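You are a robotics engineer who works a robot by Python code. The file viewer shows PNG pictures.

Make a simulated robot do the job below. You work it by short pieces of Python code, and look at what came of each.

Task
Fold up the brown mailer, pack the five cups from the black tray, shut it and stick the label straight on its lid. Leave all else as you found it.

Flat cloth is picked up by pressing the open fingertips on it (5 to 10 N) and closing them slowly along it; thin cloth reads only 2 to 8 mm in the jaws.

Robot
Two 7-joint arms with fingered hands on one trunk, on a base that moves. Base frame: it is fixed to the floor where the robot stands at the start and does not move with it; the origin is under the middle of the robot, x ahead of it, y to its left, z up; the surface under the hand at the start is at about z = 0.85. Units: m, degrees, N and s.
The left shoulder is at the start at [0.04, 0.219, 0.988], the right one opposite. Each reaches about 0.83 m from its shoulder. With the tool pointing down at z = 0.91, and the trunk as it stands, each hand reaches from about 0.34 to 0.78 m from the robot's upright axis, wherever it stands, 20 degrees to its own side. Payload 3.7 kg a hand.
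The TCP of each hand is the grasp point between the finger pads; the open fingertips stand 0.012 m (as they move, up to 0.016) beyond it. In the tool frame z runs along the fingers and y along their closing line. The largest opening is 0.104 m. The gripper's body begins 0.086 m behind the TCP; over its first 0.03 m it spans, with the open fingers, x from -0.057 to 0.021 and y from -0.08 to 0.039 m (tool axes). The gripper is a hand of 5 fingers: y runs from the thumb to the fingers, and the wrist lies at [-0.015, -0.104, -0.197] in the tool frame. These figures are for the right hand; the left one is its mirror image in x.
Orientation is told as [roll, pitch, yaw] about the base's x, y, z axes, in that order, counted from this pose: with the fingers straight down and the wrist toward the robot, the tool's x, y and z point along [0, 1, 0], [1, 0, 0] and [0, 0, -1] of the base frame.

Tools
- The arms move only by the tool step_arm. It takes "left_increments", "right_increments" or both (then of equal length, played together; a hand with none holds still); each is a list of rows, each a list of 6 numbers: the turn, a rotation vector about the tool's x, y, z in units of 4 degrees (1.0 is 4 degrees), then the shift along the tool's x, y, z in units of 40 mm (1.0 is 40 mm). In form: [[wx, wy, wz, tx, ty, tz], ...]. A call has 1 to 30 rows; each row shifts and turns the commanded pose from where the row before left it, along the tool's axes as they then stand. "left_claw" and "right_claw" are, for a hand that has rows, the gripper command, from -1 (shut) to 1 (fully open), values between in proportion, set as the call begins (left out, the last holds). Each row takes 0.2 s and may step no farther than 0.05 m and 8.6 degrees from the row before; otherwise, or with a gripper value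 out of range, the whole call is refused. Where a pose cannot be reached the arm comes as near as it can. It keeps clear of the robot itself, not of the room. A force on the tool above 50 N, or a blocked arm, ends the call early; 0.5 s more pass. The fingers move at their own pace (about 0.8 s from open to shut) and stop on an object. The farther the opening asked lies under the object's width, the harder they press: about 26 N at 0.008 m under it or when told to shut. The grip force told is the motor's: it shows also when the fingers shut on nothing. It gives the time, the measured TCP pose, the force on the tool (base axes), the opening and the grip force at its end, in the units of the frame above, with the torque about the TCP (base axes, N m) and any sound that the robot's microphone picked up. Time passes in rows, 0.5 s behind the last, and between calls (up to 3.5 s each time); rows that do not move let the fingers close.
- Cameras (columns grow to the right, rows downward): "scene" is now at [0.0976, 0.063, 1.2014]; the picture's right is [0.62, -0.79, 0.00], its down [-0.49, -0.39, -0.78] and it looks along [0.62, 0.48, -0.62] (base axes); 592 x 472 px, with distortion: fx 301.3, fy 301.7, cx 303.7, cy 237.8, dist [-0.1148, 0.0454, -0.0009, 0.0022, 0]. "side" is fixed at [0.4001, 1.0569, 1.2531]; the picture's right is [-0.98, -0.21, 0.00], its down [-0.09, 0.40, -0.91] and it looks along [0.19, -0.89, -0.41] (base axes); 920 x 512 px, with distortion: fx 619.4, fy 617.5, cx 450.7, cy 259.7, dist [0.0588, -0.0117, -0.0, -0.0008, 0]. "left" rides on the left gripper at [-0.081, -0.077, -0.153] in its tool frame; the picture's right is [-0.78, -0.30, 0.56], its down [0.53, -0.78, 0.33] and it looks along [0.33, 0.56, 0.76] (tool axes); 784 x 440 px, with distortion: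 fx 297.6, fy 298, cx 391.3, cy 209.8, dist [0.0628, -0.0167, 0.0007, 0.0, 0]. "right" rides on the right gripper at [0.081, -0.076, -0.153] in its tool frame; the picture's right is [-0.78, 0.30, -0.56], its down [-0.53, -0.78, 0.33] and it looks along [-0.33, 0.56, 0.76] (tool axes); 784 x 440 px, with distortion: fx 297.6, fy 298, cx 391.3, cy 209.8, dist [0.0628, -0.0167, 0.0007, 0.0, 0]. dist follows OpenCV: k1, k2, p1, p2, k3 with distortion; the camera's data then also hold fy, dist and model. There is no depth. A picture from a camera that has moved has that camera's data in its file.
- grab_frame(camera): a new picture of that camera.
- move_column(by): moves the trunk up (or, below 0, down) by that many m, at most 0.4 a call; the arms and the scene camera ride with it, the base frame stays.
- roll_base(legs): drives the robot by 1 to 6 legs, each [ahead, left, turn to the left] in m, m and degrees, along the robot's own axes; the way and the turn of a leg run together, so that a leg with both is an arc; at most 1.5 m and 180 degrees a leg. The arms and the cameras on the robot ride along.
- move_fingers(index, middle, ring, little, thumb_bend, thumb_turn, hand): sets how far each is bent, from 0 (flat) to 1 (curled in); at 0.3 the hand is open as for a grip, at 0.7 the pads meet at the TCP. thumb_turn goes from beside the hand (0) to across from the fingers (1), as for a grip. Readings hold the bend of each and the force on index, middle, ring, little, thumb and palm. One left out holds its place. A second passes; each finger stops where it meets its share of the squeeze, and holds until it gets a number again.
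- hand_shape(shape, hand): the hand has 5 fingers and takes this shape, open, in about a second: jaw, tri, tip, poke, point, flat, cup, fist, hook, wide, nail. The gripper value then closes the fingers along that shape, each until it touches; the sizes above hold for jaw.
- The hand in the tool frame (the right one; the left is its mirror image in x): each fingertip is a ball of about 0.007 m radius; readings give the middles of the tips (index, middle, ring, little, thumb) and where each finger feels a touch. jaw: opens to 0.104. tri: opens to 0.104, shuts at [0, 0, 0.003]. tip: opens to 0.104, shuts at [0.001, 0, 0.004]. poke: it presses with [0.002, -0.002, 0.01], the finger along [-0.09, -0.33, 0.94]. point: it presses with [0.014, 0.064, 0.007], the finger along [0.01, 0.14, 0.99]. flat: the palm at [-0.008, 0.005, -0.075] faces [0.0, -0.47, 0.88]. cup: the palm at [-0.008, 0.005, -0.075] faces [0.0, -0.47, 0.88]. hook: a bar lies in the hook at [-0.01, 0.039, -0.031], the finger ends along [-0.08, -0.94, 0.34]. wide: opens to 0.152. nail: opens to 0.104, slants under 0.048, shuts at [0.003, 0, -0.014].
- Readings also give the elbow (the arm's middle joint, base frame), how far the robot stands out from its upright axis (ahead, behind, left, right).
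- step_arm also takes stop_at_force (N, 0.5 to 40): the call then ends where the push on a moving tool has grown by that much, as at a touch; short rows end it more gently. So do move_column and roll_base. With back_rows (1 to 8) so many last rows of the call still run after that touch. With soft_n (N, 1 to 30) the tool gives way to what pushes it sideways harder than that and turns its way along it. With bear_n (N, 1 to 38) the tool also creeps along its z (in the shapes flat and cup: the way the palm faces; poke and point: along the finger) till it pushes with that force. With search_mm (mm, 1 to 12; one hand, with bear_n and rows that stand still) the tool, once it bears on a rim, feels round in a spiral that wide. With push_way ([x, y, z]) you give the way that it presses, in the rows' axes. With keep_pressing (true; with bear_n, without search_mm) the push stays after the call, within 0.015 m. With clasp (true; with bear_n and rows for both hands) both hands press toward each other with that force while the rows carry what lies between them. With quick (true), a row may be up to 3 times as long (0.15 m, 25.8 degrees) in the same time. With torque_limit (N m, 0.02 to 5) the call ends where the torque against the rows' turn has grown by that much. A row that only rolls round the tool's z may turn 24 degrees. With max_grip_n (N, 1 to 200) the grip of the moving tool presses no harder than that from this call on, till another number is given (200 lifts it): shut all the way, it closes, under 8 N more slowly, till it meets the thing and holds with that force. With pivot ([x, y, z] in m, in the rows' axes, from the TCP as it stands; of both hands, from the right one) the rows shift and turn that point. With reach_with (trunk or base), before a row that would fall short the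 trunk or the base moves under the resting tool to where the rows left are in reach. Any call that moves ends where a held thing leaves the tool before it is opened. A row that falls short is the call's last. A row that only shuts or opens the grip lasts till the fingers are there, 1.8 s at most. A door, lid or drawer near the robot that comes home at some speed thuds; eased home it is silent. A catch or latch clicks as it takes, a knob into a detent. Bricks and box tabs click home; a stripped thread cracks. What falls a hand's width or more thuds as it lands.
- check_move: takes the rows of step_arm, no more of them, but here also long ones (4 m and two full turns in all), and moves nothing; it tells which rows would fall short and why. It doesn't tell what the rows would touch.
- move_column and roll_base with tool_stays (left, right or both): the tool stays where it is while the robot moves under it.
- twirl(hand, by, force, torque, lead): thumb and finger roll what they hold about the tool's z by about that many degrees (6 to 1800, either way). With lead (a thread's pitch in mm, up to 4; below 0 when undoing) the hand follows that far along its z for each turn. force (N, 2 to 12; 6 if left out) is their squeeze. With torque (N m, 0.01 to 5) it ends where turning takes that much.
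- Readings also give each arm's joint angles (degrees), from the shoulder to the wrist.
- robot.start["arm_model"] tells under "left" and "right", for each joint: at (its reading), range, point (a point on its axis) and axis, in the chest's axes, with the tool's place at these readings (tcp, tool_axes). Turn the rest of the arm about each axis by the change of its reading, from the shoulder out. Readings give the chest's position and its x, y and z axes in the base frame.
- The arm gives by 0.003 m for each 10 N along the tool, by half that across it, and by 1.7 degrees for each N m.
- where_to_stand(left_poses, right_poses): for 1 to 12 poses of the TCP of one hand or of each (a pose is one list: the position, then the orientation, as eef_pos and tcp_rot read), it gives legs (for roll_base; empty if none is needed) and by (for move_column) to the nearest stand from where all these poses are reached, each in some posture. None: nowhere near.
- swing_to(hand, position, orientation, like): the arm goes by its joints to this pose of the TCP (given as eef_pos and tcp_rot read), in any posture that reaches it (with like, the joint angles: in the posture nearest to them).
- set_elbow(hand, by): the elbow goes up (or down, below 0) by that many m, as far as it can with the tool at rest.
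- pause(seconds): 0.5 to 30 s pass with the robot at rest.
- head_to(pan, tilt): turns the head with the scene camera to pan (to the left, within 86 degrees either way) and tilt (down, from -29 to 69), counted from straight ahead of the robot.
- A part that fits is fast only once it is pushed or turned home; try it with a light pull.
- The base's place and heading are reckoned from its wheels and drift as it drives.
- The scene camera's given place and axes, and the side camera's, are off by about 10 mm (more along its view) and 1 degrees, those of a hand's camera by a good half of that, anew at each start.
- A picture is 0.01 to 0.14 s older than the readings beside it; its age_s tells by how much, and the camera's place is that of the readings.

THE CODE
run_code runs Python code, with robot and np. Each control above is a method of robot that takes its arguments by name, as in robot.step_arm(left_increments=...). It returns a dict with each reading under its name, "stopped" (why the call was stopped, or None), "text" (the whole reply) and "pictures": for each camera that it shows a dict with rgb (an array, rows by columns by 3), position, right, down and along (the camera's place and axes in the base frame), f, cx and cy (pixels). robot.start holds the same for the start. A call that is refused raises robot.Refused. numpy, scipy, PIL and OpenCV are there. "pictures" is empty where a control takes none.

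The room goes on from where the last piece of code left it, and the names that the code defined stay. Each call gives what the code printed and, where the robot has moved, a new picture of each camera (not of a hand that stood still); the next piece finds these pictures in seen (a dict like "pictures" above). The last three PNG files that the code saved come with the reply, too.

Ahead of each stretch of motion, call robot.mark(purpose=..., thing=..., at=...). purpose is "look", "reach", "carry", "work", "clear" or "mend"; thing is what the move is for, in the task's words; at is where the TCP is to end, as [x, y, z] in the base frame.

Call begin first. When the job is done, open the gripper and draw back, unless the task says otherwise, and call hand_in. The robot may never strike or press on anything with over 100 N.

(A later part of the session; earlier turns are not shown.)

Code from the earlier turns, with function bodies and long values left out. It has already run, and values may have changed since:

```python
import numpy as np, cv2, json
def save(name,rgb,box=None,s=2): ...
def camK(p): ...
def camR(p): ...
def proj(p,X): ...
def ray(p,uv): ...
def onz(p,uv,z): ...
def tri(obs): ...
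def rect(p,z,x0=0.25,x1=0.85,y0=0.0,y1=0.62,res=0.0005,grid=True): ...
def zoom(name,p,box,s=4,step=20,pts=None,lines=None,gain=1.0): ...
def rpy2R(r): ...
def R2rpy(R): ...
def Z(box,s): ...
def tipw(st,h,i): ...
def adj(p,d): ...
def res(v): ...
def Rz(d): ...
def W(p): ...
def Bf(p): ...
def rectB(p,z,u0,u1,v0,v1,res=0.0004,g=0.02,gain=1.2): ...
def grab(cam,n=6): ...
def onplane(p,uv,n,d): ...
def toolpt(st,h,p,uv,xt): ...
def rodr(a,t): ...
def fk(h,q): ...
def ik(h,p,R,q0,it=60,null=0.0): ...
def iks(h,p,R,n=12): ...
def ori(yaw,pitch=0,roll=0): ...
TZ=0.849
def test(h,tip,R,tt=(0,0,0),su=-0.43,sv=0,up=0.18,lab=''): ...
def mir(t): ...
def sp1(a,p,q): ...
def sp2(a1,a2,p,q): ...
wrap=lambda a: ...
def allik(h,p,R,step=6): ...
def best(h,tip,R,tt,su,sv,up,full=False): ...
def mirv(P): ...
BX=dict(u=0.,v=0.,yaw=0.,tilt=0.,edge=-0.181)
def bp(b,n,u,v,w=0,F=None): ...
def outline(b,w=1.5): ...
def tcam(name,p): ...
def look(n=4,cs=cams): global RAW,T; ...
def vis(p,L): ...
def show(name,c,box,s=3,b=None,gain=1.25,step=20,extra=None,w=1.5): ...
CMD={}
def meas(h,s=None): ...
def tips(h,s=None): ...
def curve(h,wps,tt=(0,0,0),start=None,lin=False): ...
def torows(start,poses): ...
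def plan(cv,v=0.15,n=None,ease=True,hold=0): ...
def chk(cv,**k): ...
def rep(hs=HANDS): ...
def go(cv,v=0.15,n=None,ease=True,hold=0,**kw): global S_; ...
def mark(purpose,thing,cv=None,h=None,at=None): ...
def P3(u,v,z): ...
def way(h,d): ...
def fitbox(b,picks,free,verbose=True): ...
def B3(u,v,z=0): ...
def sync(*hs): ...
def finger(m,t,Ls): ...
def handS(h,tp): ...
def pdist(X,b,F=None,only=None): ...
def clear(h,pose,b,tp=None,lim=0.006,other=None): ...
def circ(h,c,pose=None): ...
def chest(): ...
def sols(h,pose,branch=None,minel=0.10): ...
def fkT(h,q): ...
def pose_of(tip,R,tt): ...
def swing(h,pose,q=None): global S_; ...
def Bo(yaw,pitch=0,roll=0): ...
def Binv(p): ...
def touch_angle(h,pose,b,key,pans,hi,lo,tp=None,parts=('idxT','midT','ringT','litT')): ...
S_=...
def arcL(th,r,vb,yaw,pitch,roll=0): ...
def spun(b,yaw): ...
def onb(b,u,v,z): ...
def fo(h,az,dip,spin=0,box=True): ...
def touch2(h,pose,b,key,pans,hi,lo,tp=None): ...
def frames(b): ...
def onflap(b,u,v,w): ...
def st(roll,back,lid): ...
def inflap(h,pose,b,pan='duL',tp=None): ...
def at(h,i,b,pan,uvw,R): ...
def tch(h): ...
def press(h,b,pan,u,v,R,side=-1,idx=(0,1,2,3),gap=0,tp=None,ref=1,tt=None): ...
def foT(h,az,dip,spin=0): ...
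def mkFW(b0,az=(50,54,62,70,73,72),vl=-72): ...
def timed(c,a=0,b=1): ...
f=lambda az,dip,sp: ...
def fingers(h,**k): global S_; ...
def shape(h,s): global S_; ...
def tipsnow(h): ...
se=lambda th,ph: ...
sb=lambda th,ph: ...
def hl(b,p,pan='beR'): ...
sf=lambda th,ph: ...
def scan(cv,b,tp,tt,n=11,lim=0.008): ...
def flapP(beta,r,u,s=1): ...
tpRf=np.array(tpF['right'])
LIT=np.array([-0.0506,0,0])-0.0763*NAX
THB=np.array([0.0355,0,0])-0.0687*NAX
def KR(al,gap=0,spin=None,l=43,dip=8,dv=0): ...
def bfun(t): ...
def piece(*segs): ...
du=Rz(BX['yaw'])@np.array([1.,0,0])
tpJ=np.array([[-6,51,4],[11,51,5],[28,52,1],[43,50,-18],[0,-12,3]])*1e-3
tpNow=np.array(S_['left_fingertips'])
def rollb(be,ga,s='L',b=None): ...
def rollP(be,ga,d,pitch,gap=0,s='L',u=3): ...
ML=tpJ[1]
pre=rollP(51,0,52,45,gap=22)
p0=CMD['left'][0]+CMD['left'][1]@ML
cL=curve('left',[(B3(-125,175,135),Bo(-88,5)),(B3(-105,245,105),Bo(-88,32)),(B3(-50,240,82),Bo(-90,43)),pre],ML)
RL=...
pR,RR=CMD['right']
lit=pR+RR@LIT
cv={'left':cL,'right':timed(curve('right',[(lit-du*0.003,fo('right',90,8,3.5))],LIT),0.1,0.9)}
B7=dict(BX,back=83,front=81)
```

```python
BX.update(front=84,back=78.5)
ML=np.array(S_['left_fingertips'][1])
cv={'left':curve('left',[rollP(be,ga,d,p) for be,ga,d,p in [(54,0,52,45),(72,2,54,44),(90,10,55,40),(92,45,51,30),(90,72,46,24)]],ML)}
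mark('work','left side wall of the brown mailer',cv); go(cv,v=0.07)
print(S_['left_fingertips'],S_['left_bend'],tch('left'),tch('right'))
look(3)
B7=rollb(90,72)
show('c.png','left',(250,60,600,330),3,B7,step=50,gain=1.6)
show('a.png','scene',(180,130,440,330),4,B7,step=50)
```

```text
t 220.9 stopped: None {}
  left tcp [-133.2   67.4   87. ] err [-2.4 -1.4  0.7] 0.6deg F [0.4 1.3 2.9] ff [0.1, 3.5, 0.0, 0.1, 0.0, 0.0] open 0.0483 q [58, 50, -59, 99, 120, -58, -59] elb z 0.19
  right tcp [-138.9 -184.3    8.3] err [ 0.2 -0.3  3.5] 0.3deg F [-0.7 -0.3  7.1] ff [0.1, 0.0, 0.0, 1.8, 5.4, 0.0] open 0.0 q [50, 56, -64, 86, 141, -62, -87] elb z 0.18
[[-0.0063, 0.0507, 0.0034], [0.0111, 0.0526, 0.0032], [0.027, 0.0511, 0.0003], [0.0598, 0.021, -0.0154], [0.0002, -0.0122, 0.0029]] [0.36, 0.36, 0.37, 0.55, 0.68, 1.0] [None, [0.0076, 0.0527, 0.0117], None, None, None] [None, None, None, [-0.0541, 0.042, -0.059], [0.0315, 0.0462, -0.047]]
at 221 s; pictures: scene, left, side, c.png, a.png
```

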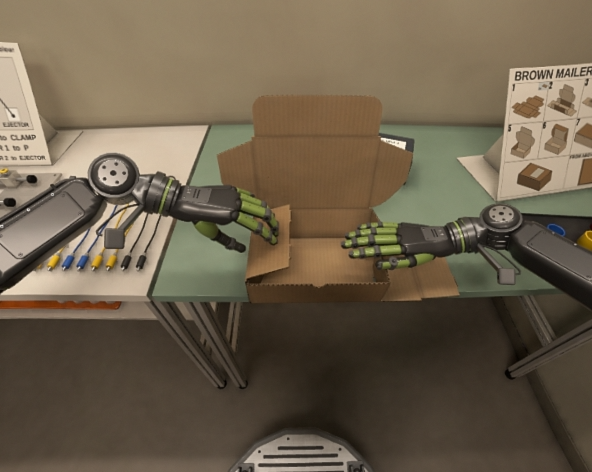

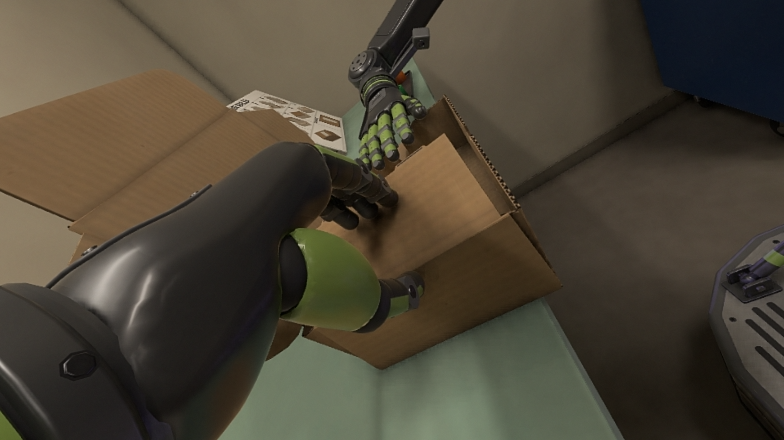

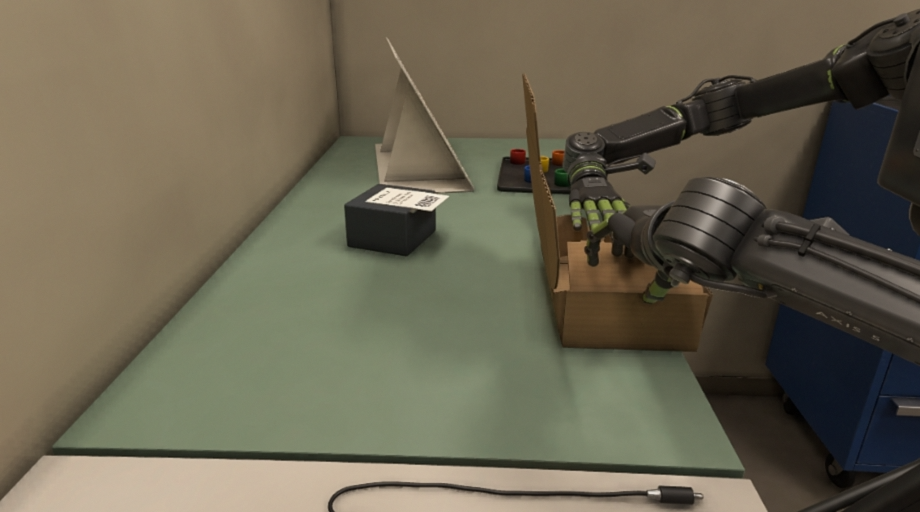

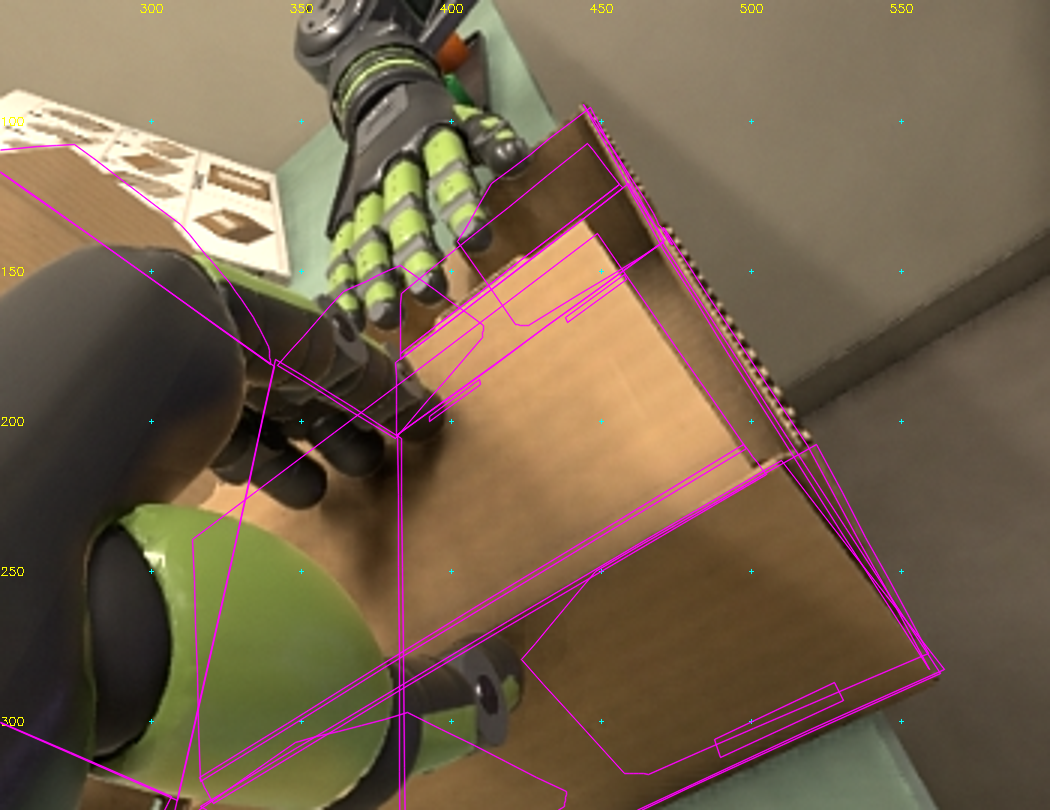

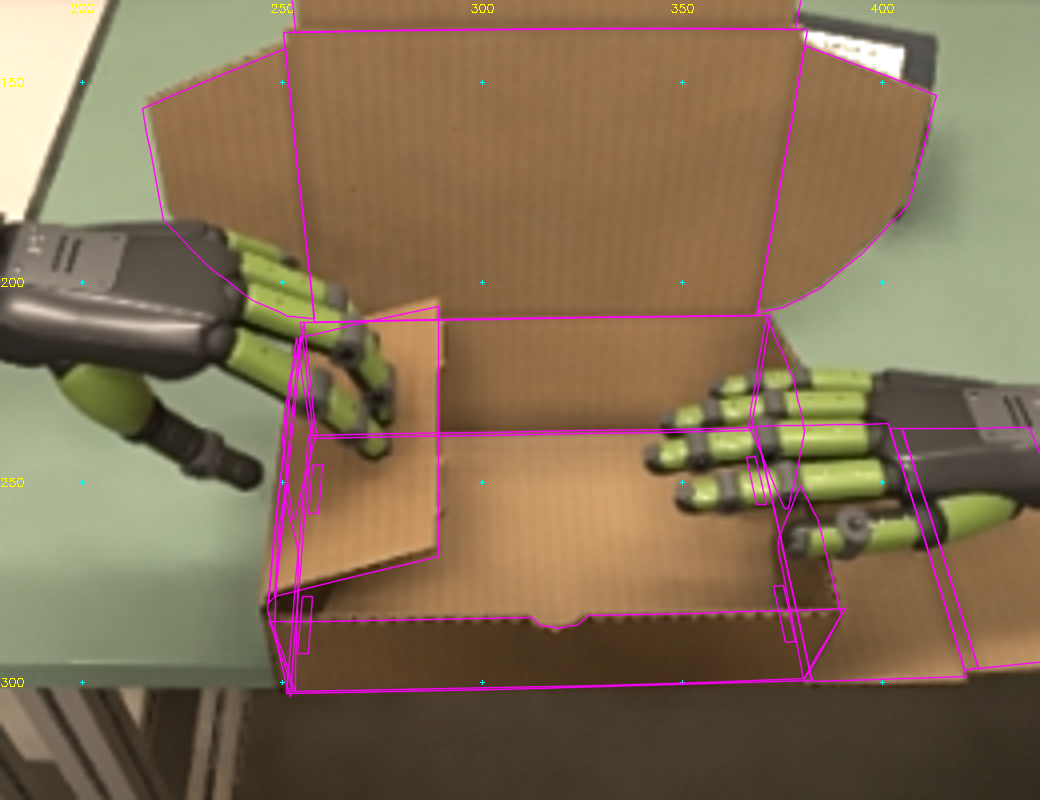

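```python
cv={'left':curve('left',[rollP(be,ga,d,p,gap=-1) for be,ga,d,p in [(89,92,44,20),(88,115,44,14),(87,135,47,7),(87,146,57,-3)]],ML)}
print([np.round(Binv(cv['left'][0](t)[0]+cv['left'][0](t)[1]@np.array(S_['left_fingertips'][4]))) for t in(0.3,0.6,0.8,1)])
mark('work','left side wall of the brown mailer',cv); go(cv,v=0.05)
print(S_['left_fingertips'],S_['left_bend'],tch('left'),tch('right'))
look(3)
B7=rollb(87,146)
show('c.png','left',(300,60,650,330),3,None,step=50,gain=1.6)
show('a.png','scene',(200,170,420,330),4.5,B7,step=50)
show('b.png','right',(330,20,530,170),5,None,step=50,gain=1.6)
```

```text
[array([ -8., 134.,  58.]), array([ -8., 140.,  47.]), array([ -8., 141.,  43.]), array([ -8., 140.,  41.])]
t 223.6 stopped: None {}
  left tcp [-128.4   67.    65.8] err [ 2.5 -6.5 22.6] 5.0deg F [-2.2  3.9 39.2] ff [18.7, 10.1, 4.4, 0.0, 0.0, 0.0] open 0.052 q [71, 44, -71, 100, 100, -66, -40] elb z 0.22
  right tcp [-141.8 -183.1    8.1] err [-2.6  1.   3.3] 0.3deg F [ 1.7 -0.5  5.4] ff [0.1, 0.0, 0.0, 0.1, 5.5, 0.1] open 0.0 q [50, 55, -65, 86, 140, -62, -87] elb z 0.18
[[-0.0059, 0.0542, 0.0031], [0.012, 0.0566, 0.002], [0.0283, 0.0515, 0.0006], [0.0664, 0.0273, -0.012], [0.0002, -0.0122, 0.0029]] [0.34, 0.32, 0.37, 0.48, 0.68, 1.0] [[-0.0057, 0.0526, 0.0072], [0.0078, 0.06, 0.0104], [0.0291, 0.0499, 0.0058], None, None] [None, None, None, None, [0.0312, 0.0465, -0.0484]]
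at 224 s; pictures: scene, left, side, c.png, a.png, b.png
```

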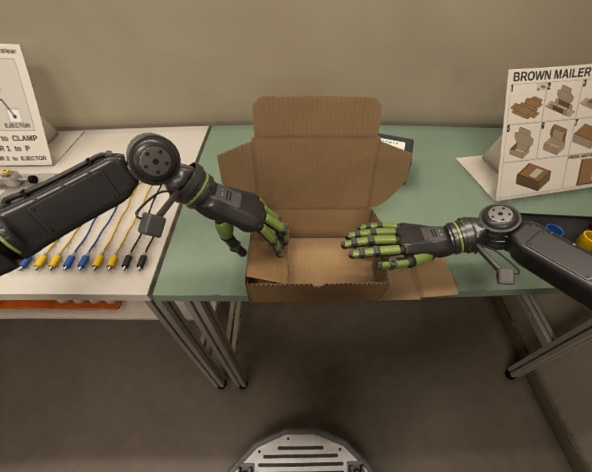

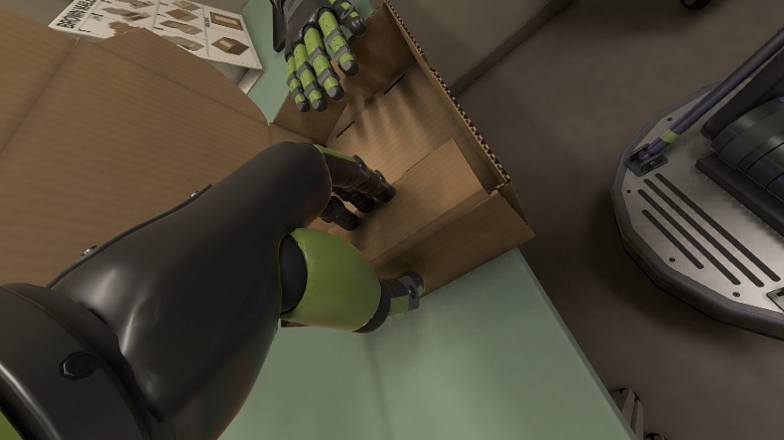

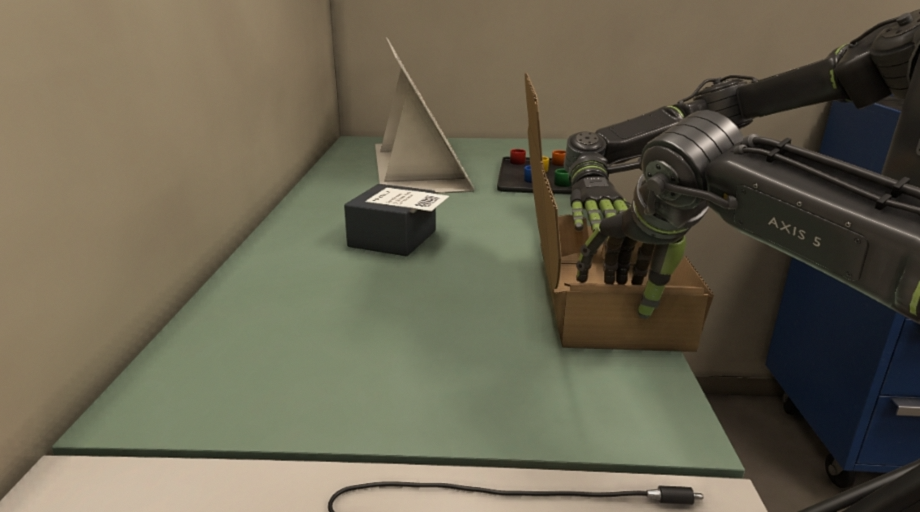

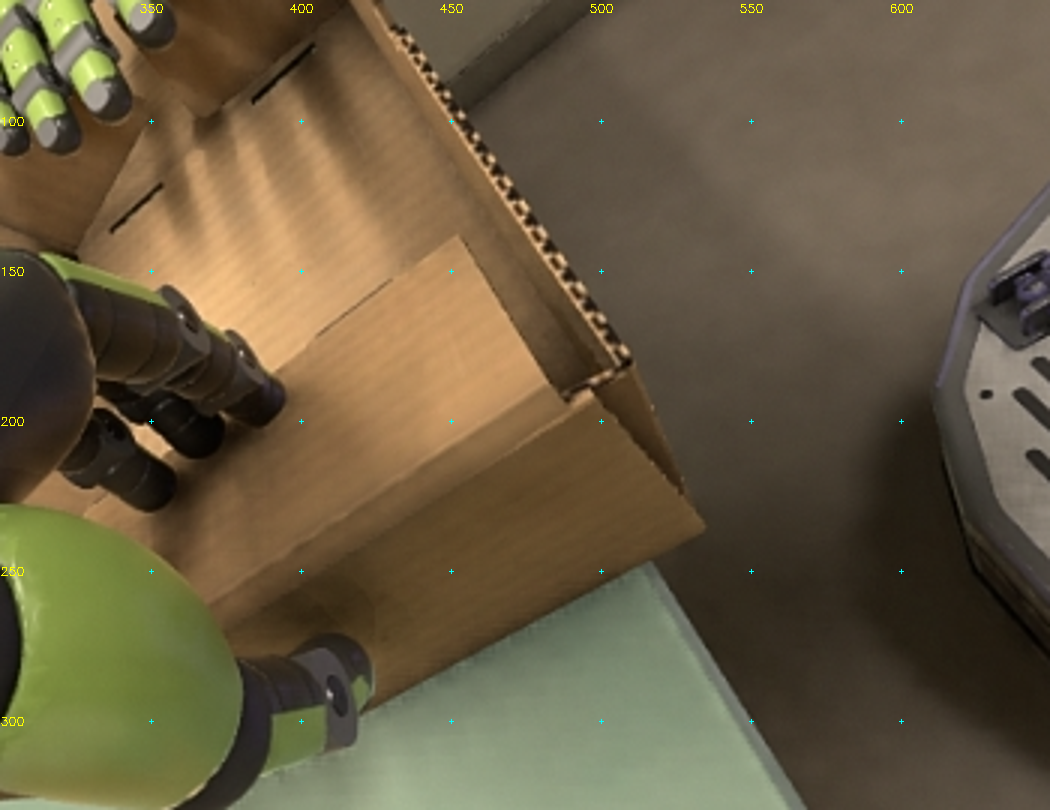

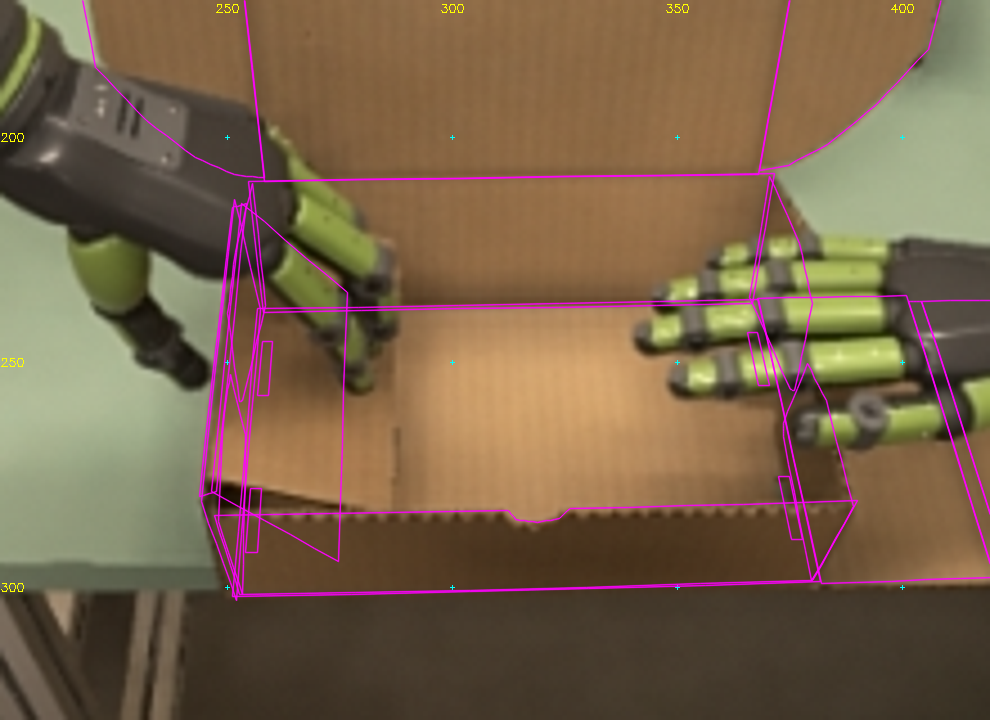

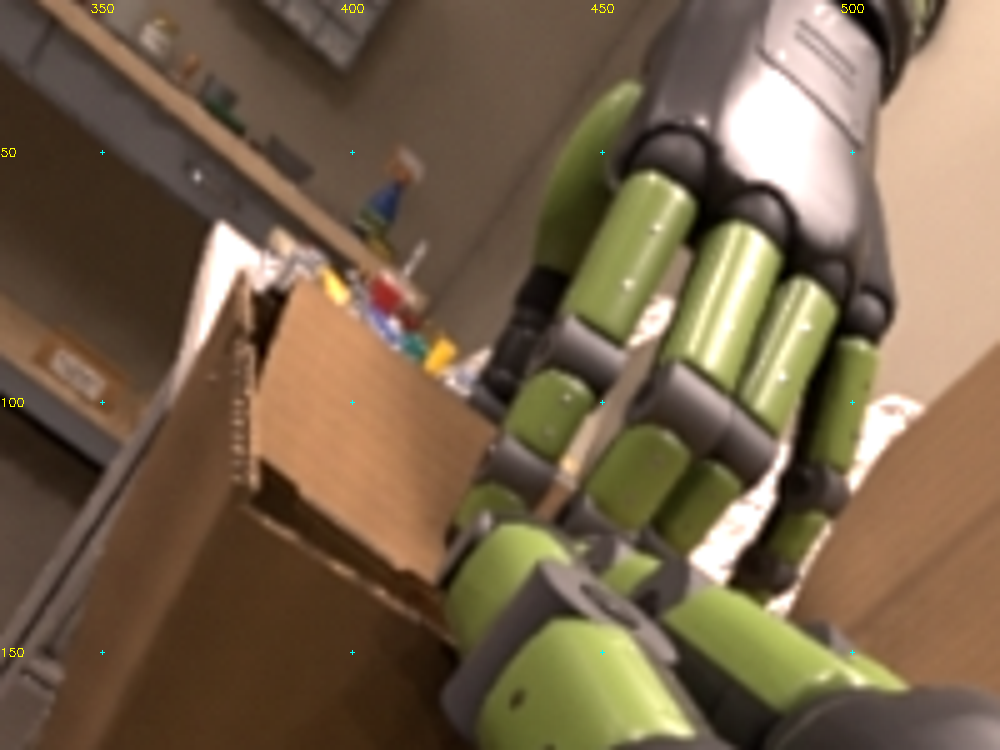

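```python
p,R=meas('right'); print('R meas lit',np.round(Binv(p+R@LIT),1),'thb',np.round(Binv(p+R@THB),1),'touch',np.round(Binv(p+R@np.array(tch('right')[4])),1),np.round(Binv(tips('right')),0))
p,R=CMD['right']; print('R cmd lit',np.round(Binv(p+R@LIT),1),'thb',np.round(Binv(p+R@THB),1))
print('L tips',np.round(Binv(tips('left'))))
show('b.png','side',(530,220,730,360),5,None,step=20,gain=1.6)
show('a.png','left',(440,120,560,260),7,None,step=20,gain=1.7)
show('c.png','right',(300,180,540,350),4,dict(BX),step=50,gain=1.7)
```

```text
R meas lit [  31.6 -118.4   80.2] thb [ -54.8 -118.4   78.3] touch [ -50.6 -114.3   75.7] [[ -31.  -60.   80.]
 [  -8.  -48.   80.]
 [  14.  -60.   77.]
 [  37.  -84.   75.]
 [ -52. -102.   81.]]
R cmd lit [  33.8 -119.1   77.2] thb [ -52.6 -119.5   74.9]
L tips [[-12.  67.  64.]
 [  6.  65.  66.]
 [ 22.  70.  68.]
 [ 60.  94.  80.]
 [ -5. 134.  63.]]
at 224 s; pictures: b.png, a.png, c.png
```

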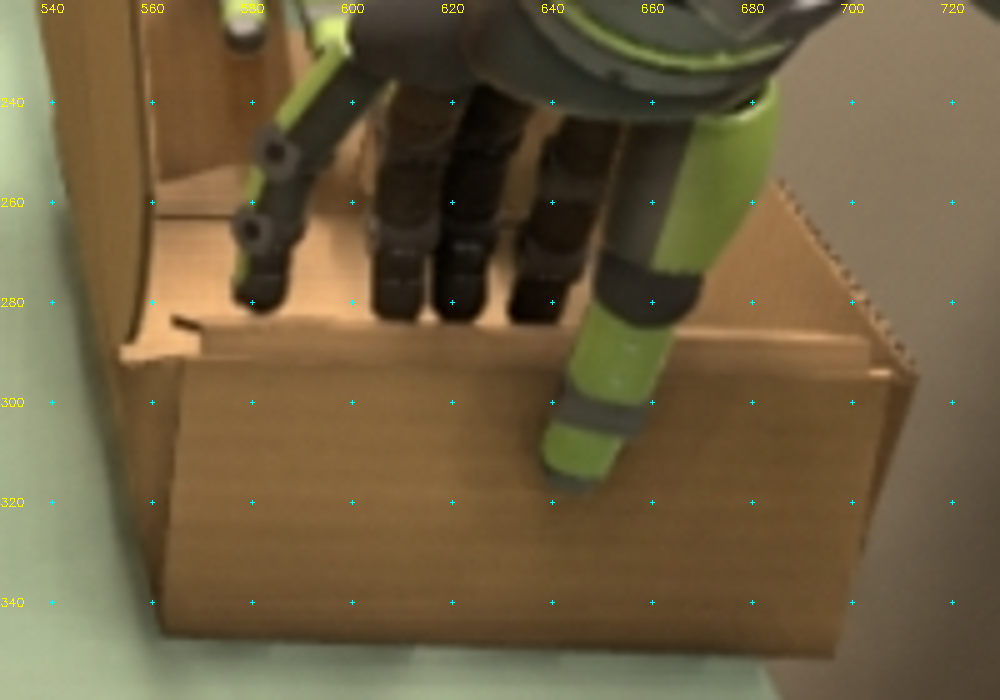

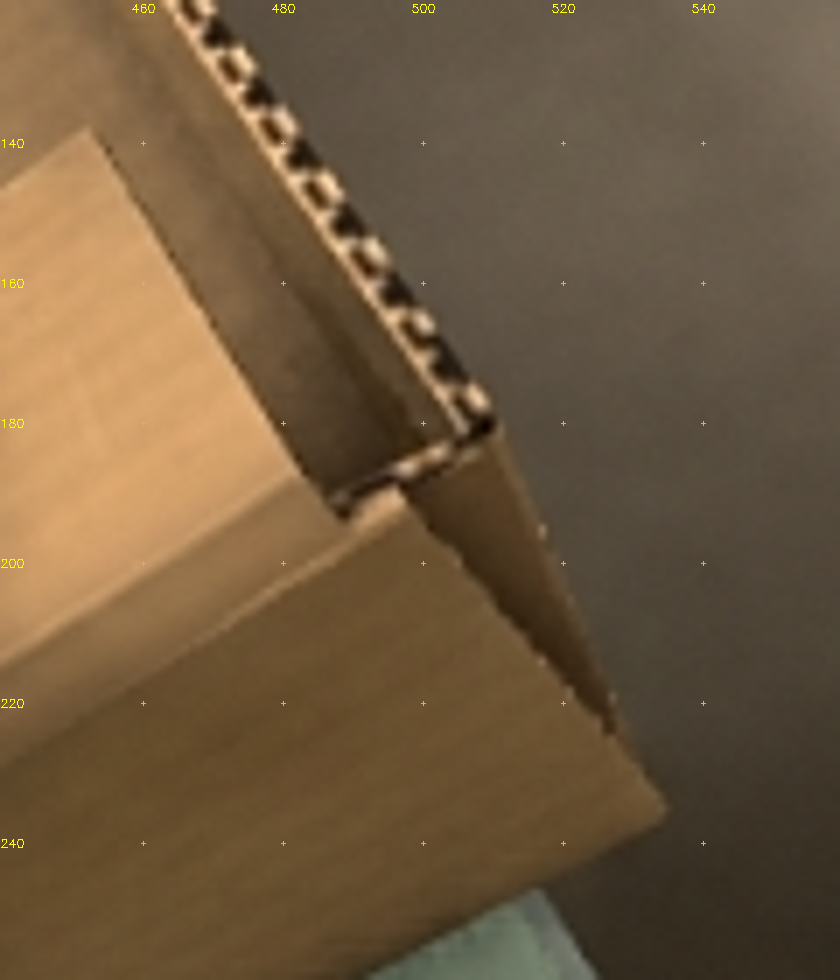

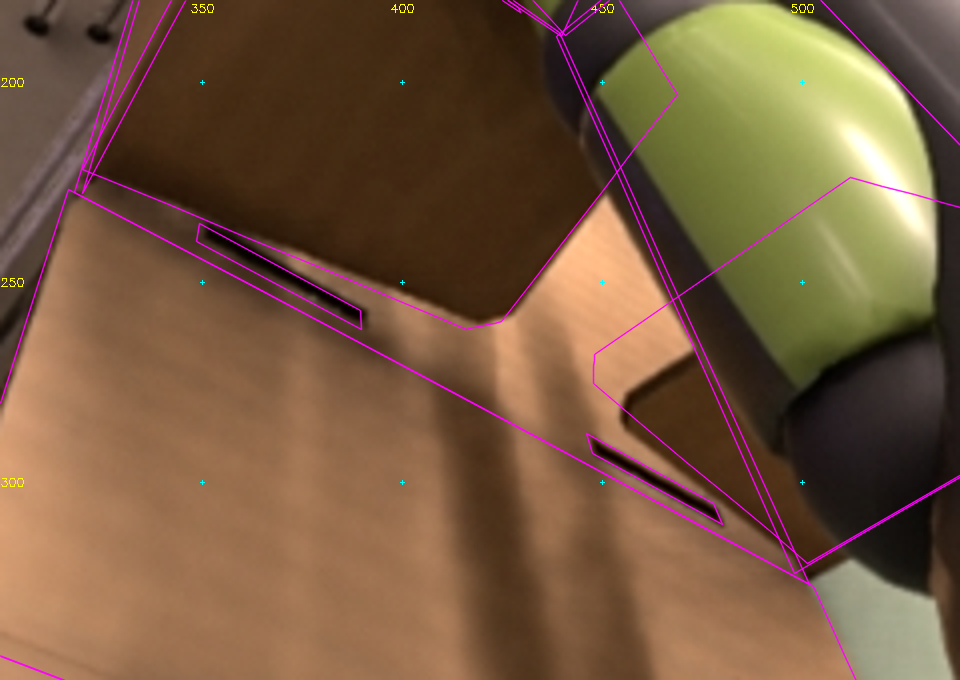

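```python
cL=curve('left',[rollP(90,112,50,10,gap=1),rollP(90,92,46,18,gap=0)],ML)
cR=curve('right',[(B3(38,-119.5,83),fo('right',90,8,-1.5)),(B3(54,-120,84),fo('right',90,8,-2.6)),(B3(52.5,-120,79.5),fo('right',90,8,0.3)),(B3(47,-119.5,74.4),fo('right',90,8,3.2))],LIT)
cv={'left':timed(cL,0,0.35),'right':timed(cR,0.22,1)}
mark('mend','back wall of the brown mailer',cv,'right'); go(cv,n=14,ease=False)
print(S_['left_fingertips'],tch('left'),tch('right'),S_['right_fingertips'])
look(3)
B7=rollb(90,88,b=dict(BX,back=85,front=87))
show('c.png','right',(250,40,560,360),3.2,B7,step=50,gain=1.7)
show('b.png','side',(500,50,800,380),3,B7,step=50)
```

```text
t 227.6 stopped: None {}
  left tcp [-131.    63.8   75.9] err [-0.3 -0.5  0.7] 0.2deg F [ 0.1  1.6 -0.2] ff [0.0, 0.8, 0.0, 0.0, 1.5, 0.0] open 0.0481 q [61, 48, -63, 100, 113, -60, -52] elb z 0.20
  right tcp [-124.6 -184.1    7.6] err [1.  0.1 5.8] 0.8deg F [-1.8 -0.1  8.2] ff [0.1, 0.0, 0.1, 5.2, 3.8, 0.1] open 0.0 q [50, 53, -63, 83, 140, -64, -88] elb z 0.17
[[-0.0064, 0.0534, 0.0039], [0.0124, 0.0529, 0.0048], [0.0265, 0.0502, 0.0014], [0.0584, 0.0437, -0.0146], [0.0004, -0.0099, 0.0008]] [None, [0.0093, 0.0546, 0.012], None, None, [0.0003, -0.0021, 0.0033]] [None, None, None, [-0.0511, 0.0398, -0.0575], [0.034, 0.0452, -0.0472]] [[0.0128, 0.0959, -0.0239], [-0.0104, 0.1068, -0.0193], [-0.0321, 0.0966, -0.0238], [-0.0544, 0.0753, -0.0339], [0.0353, 0.0584, -0.0475]]
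at 228 s; pictures: scene, right, left, side, c.png, b.png
```

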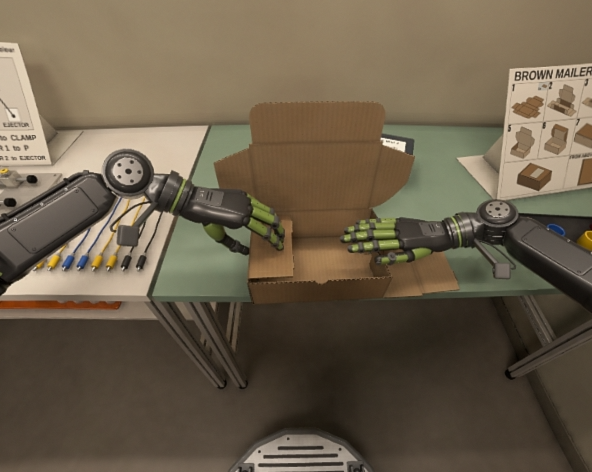

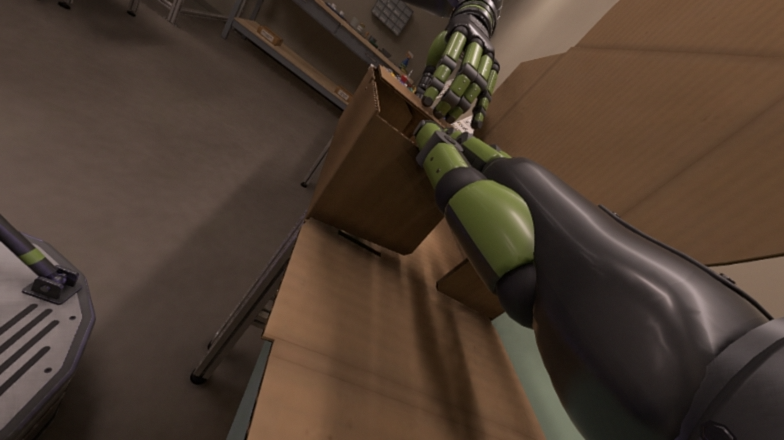

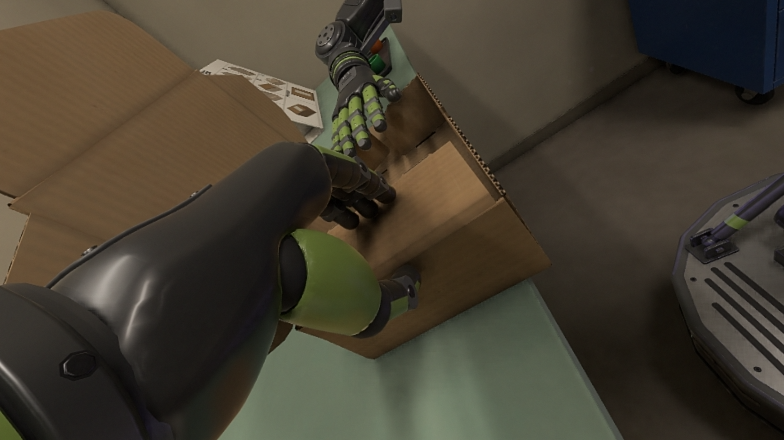

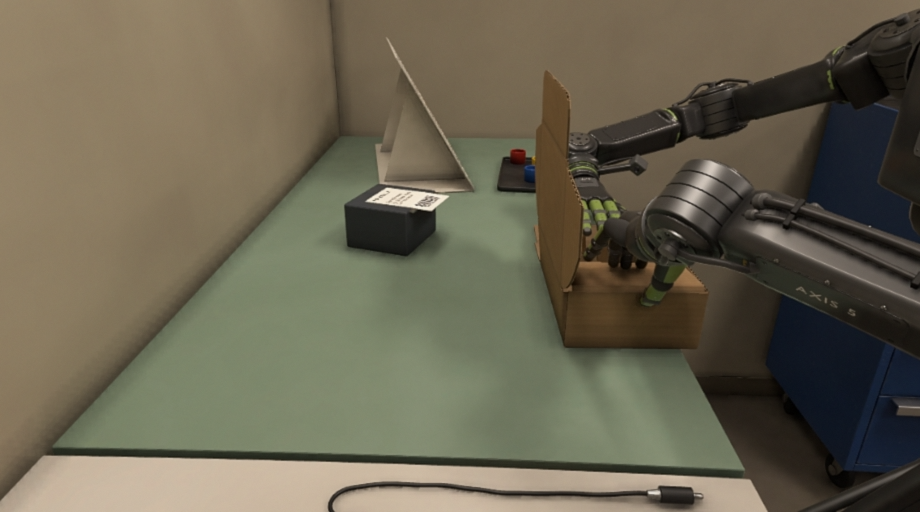

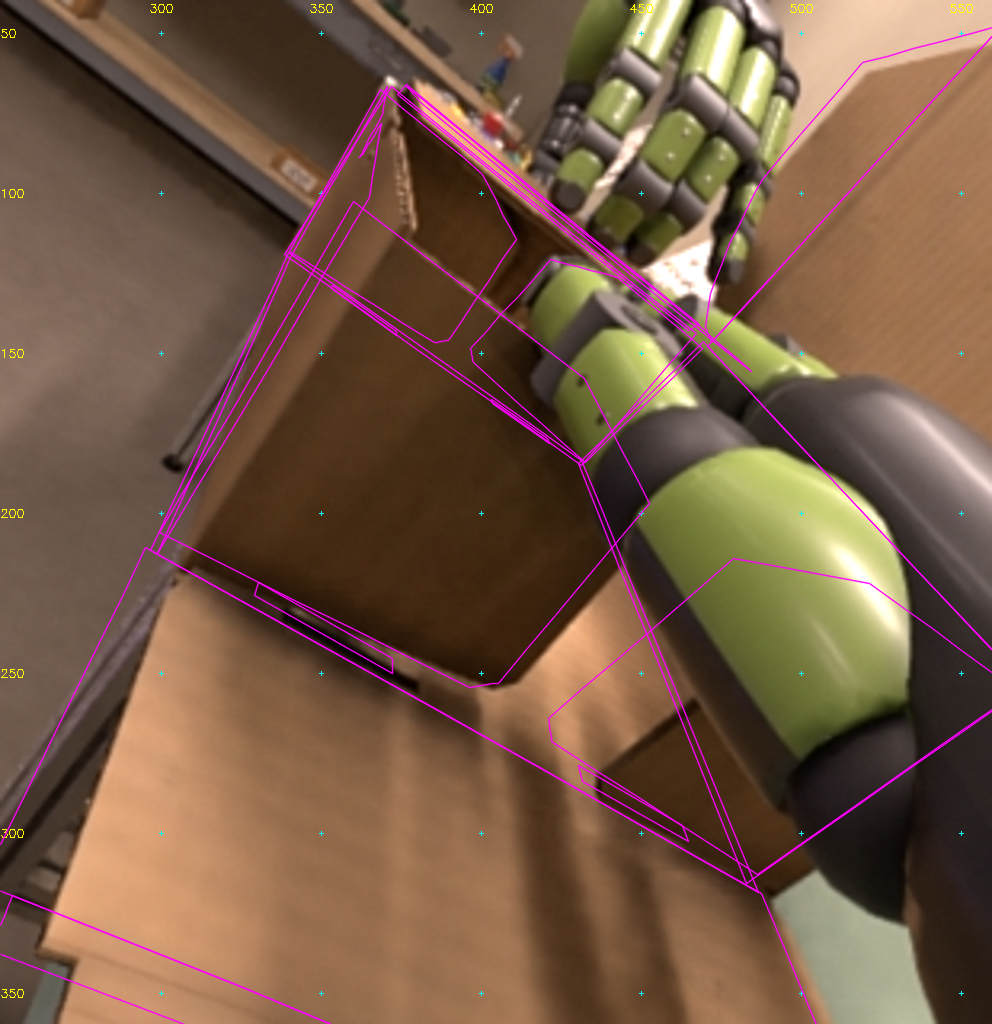

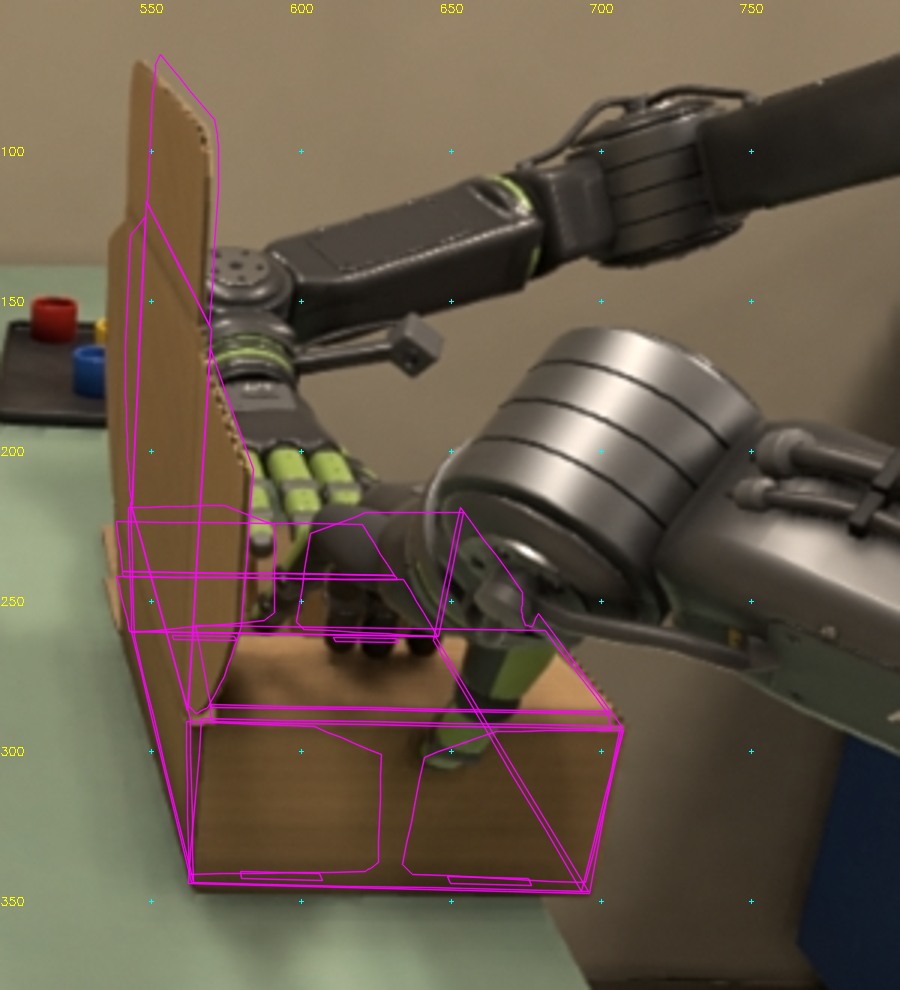

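```python
zb=Z((500,50),3); zc=Z((250,40),3.2)
show('a.png','left',(330,50,580,380),3,B7,step=50,gain=1.6)
show('b.png','scene',(220,190,470,320),4.2,B7,step=50)
pk=[('right','base',-56.5,-114.6,1.5,zc(283,611)),('right','base',-25,-114.6,1.5,zc(419,688)),('right','outR',-78,-194.7,1.5,zc(41,948)),('right','outR',-78,-120.7,1.5,zc(174,585)),('right','base',77,-120,1.5,zc(773,895)),
('right','feR',-148,-118,0,zc(408,228)),('right','feR',-80,-186,0,zc(493,686)),('right','beR',80,-186,0,zc(598,797)),('side','back',151,111,0,zb(200,712)),('side','lid',302,111,0,zb(203,325)),('side','base',77,120.7,-1.5,zb(198,890)),('side','base',-77,120.7,-1.5,zb(591,893)),('side','outL',-78,194.7,-1.5,zb(621,730))]
B7['outL']=90
fitbox(B7,pk,['u','v','yaw','front','back','feR','beR'])
show('c.png','right',(250,40,560,360),3.2,B7,step=50,gain=1.7)
print(np.round(np.array([(x-[B7['u'],B7['v'],TZ])@Rz(B7['yaw'])*1e3 for x in tips('left')])))
```

```text
{'u': -0.1183, 'v': -0.0558, 'yaw': 3.2279, 'front': 86.6658, 'back': 84.0609, 'feR': 96.9936, 'beR': 78.1276} [-0.3  1.2 -0.7 -0.3  2.5 -0.  -0.3 -2.2  0.5  0.1 -7.1  1.8 -1.   0.2
 -0.6  0.2 -4.4 -0.1  0.1  2.  -0.3  0.1 -0.6 -0.4  1.5 -2. ]
[[-14.  68.  89.]
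 [  4.  68.  88.]
 [ 19.  71.  90.]
 [ 51.  81. 103.]
 [ -5. 129.  72.]]
at 228 s; pictures: a.png, b.png, c.png
```

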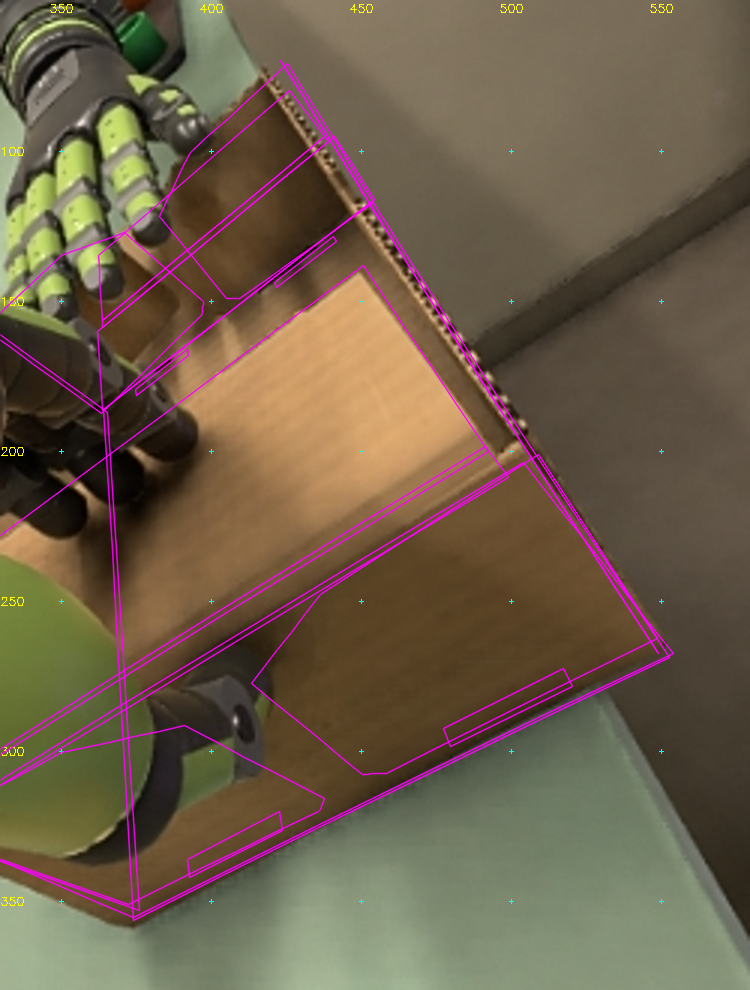

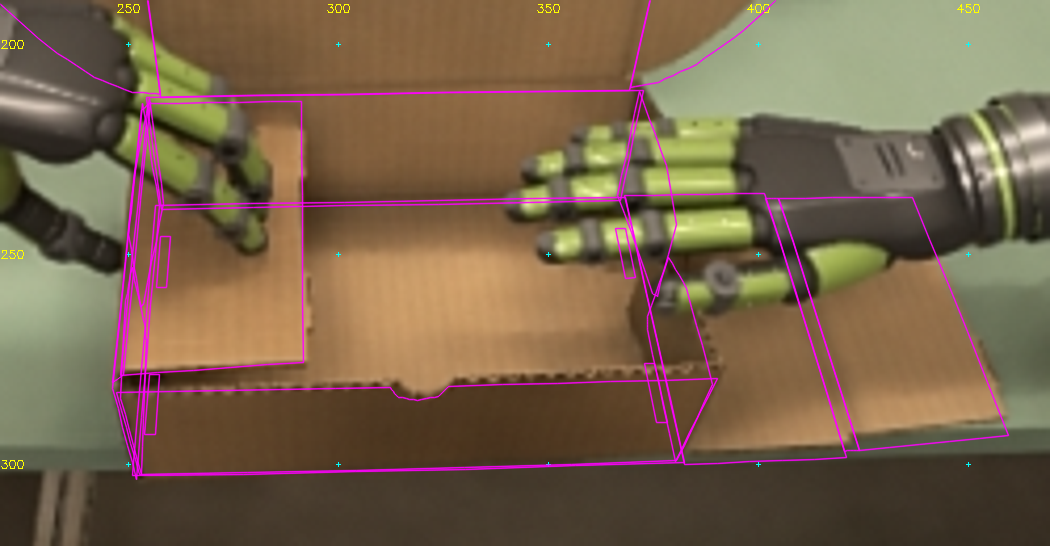

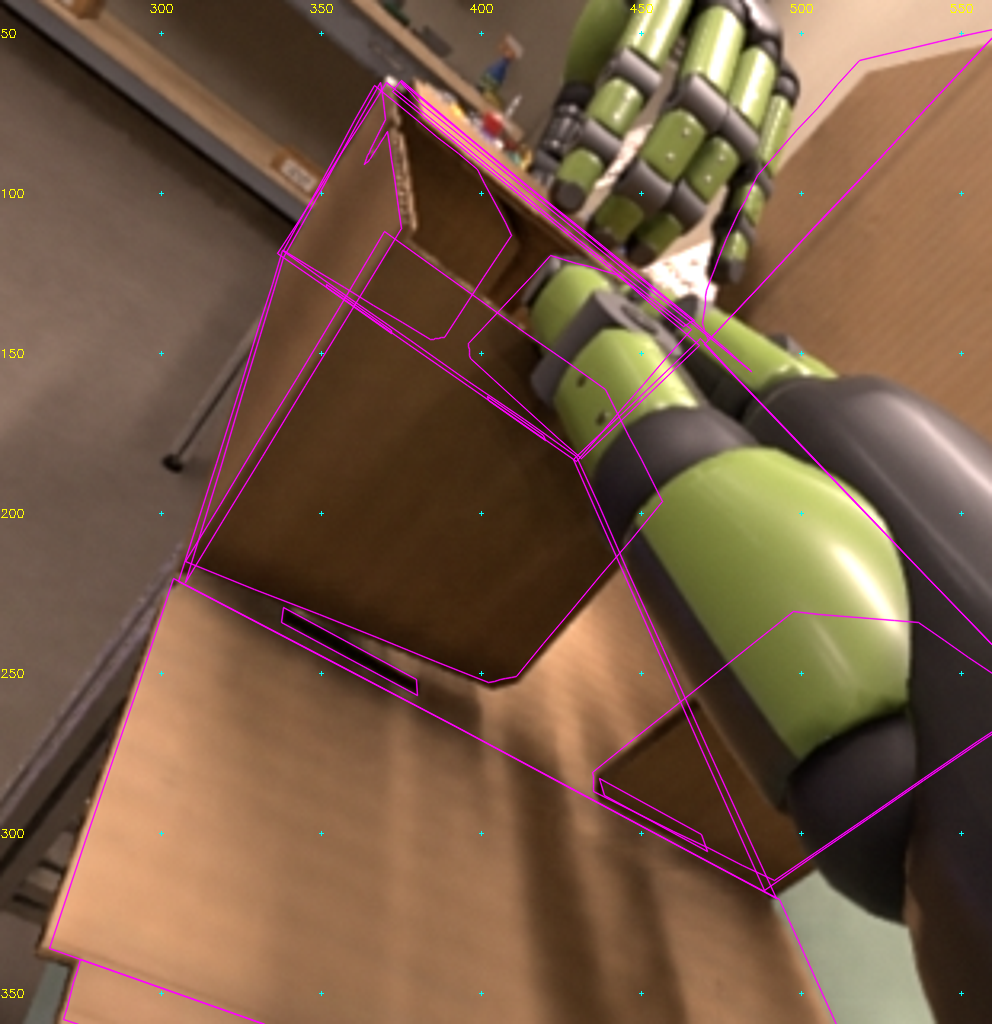

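```python
BX.update({k:B7[k] for k in('u','v','yaw','back','feR','beR')}); BX['front']=88
cv={'left':curve('left',[rollP(be,ga,d,p,gap=-1) for be,ga,d,p in [(89,115,45,14),(88,135,48,7),(88,146,57,-3)]],ML)}
print([np.round(Binv(cv['left'][0](t)[0]+cv['left'][0](t)[1]@np.array([0,-0.0122,0.003]))) for t in(0,0.3,0.6,0.8,1)])
mark('work','left side wall of the brown mailer',cv); go(cv,v=0.04,stop_at_force=12)
print(S_['left_fingertips'],S_['left_bend'],tch('left'),tch('right')); print(np.round(Binv(tips('left'))))
look(3)
B7=rollb(87,146)
show('c.png','left',(300,60,650,330),3,None,step=50,gain=1.6)
show('a.png','scene',(200,170,420,330),4.5,B7,step=50)
show('b.png','right',(330,20,530,170),5,None,step=50,gain=1.6)
```

```text
[array([ -5., 131.,  69.]), array([ -8., 134.,  51.]), array([ -8., 139.,  43.]), array([ -8., 140.,  41.]), array([ -8., 140.,  40.])]
  extra {'stopped in row 7 (left hand)': 'the held thing left the tool; the commanded pose is now the measured one'}
t 229.5 stopped: stopped in row 7 (left hand): the held thing left the tool; the commanded pose is now the measured one {}
  left tcp [-134.3   68.4   51.2] err [0. 0. 0.] 0.0deg F [0.9 0.3 1.6] ff [0.0, 1.3, 0.0, 0.0, 0.0, 0.0] open 0.0491 q [64, 47, -67, 102, 104, -60, -44] elb z 0.20
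  right tcp [-125.8 -181.8    8.1] err [-0.2  2.4  6.3] 0.6deg F [-0.1 -1.   5.8] ff [0.1, 0.0, 0.0, 4.0, 1.8, 0.1] open 0.0 q [50, 53, -63, 83, 140, -64, -87] elb z 0.17
[[-0.0064, 0.0534, 0.0039], [0.0121, 0.0509, 0.0066], [0.0265, 0.0502, 0.0014], [0.0432, 0.0509, -0.0161], [-0.0001, -0.0102, 0.0018]] [0.35, 0.35, 0.37, 0.38, 0.67, 1.0] [None, [0.0122, 0.0469, 0.0104], None, None, None] [None, None, None, [-0.0516, 0.04, -0.0572], [0.0341, 0.043, -0.046]]
[[-15.  72.  56.]
 [  3.  74.  53.]
 [ 17.  75.  58.]
 [ 34.  77.  76.]
 [ -9. 135.  48.]]
at 230 s; pictures: scene, left, side, c.png, a.png, b.png
```

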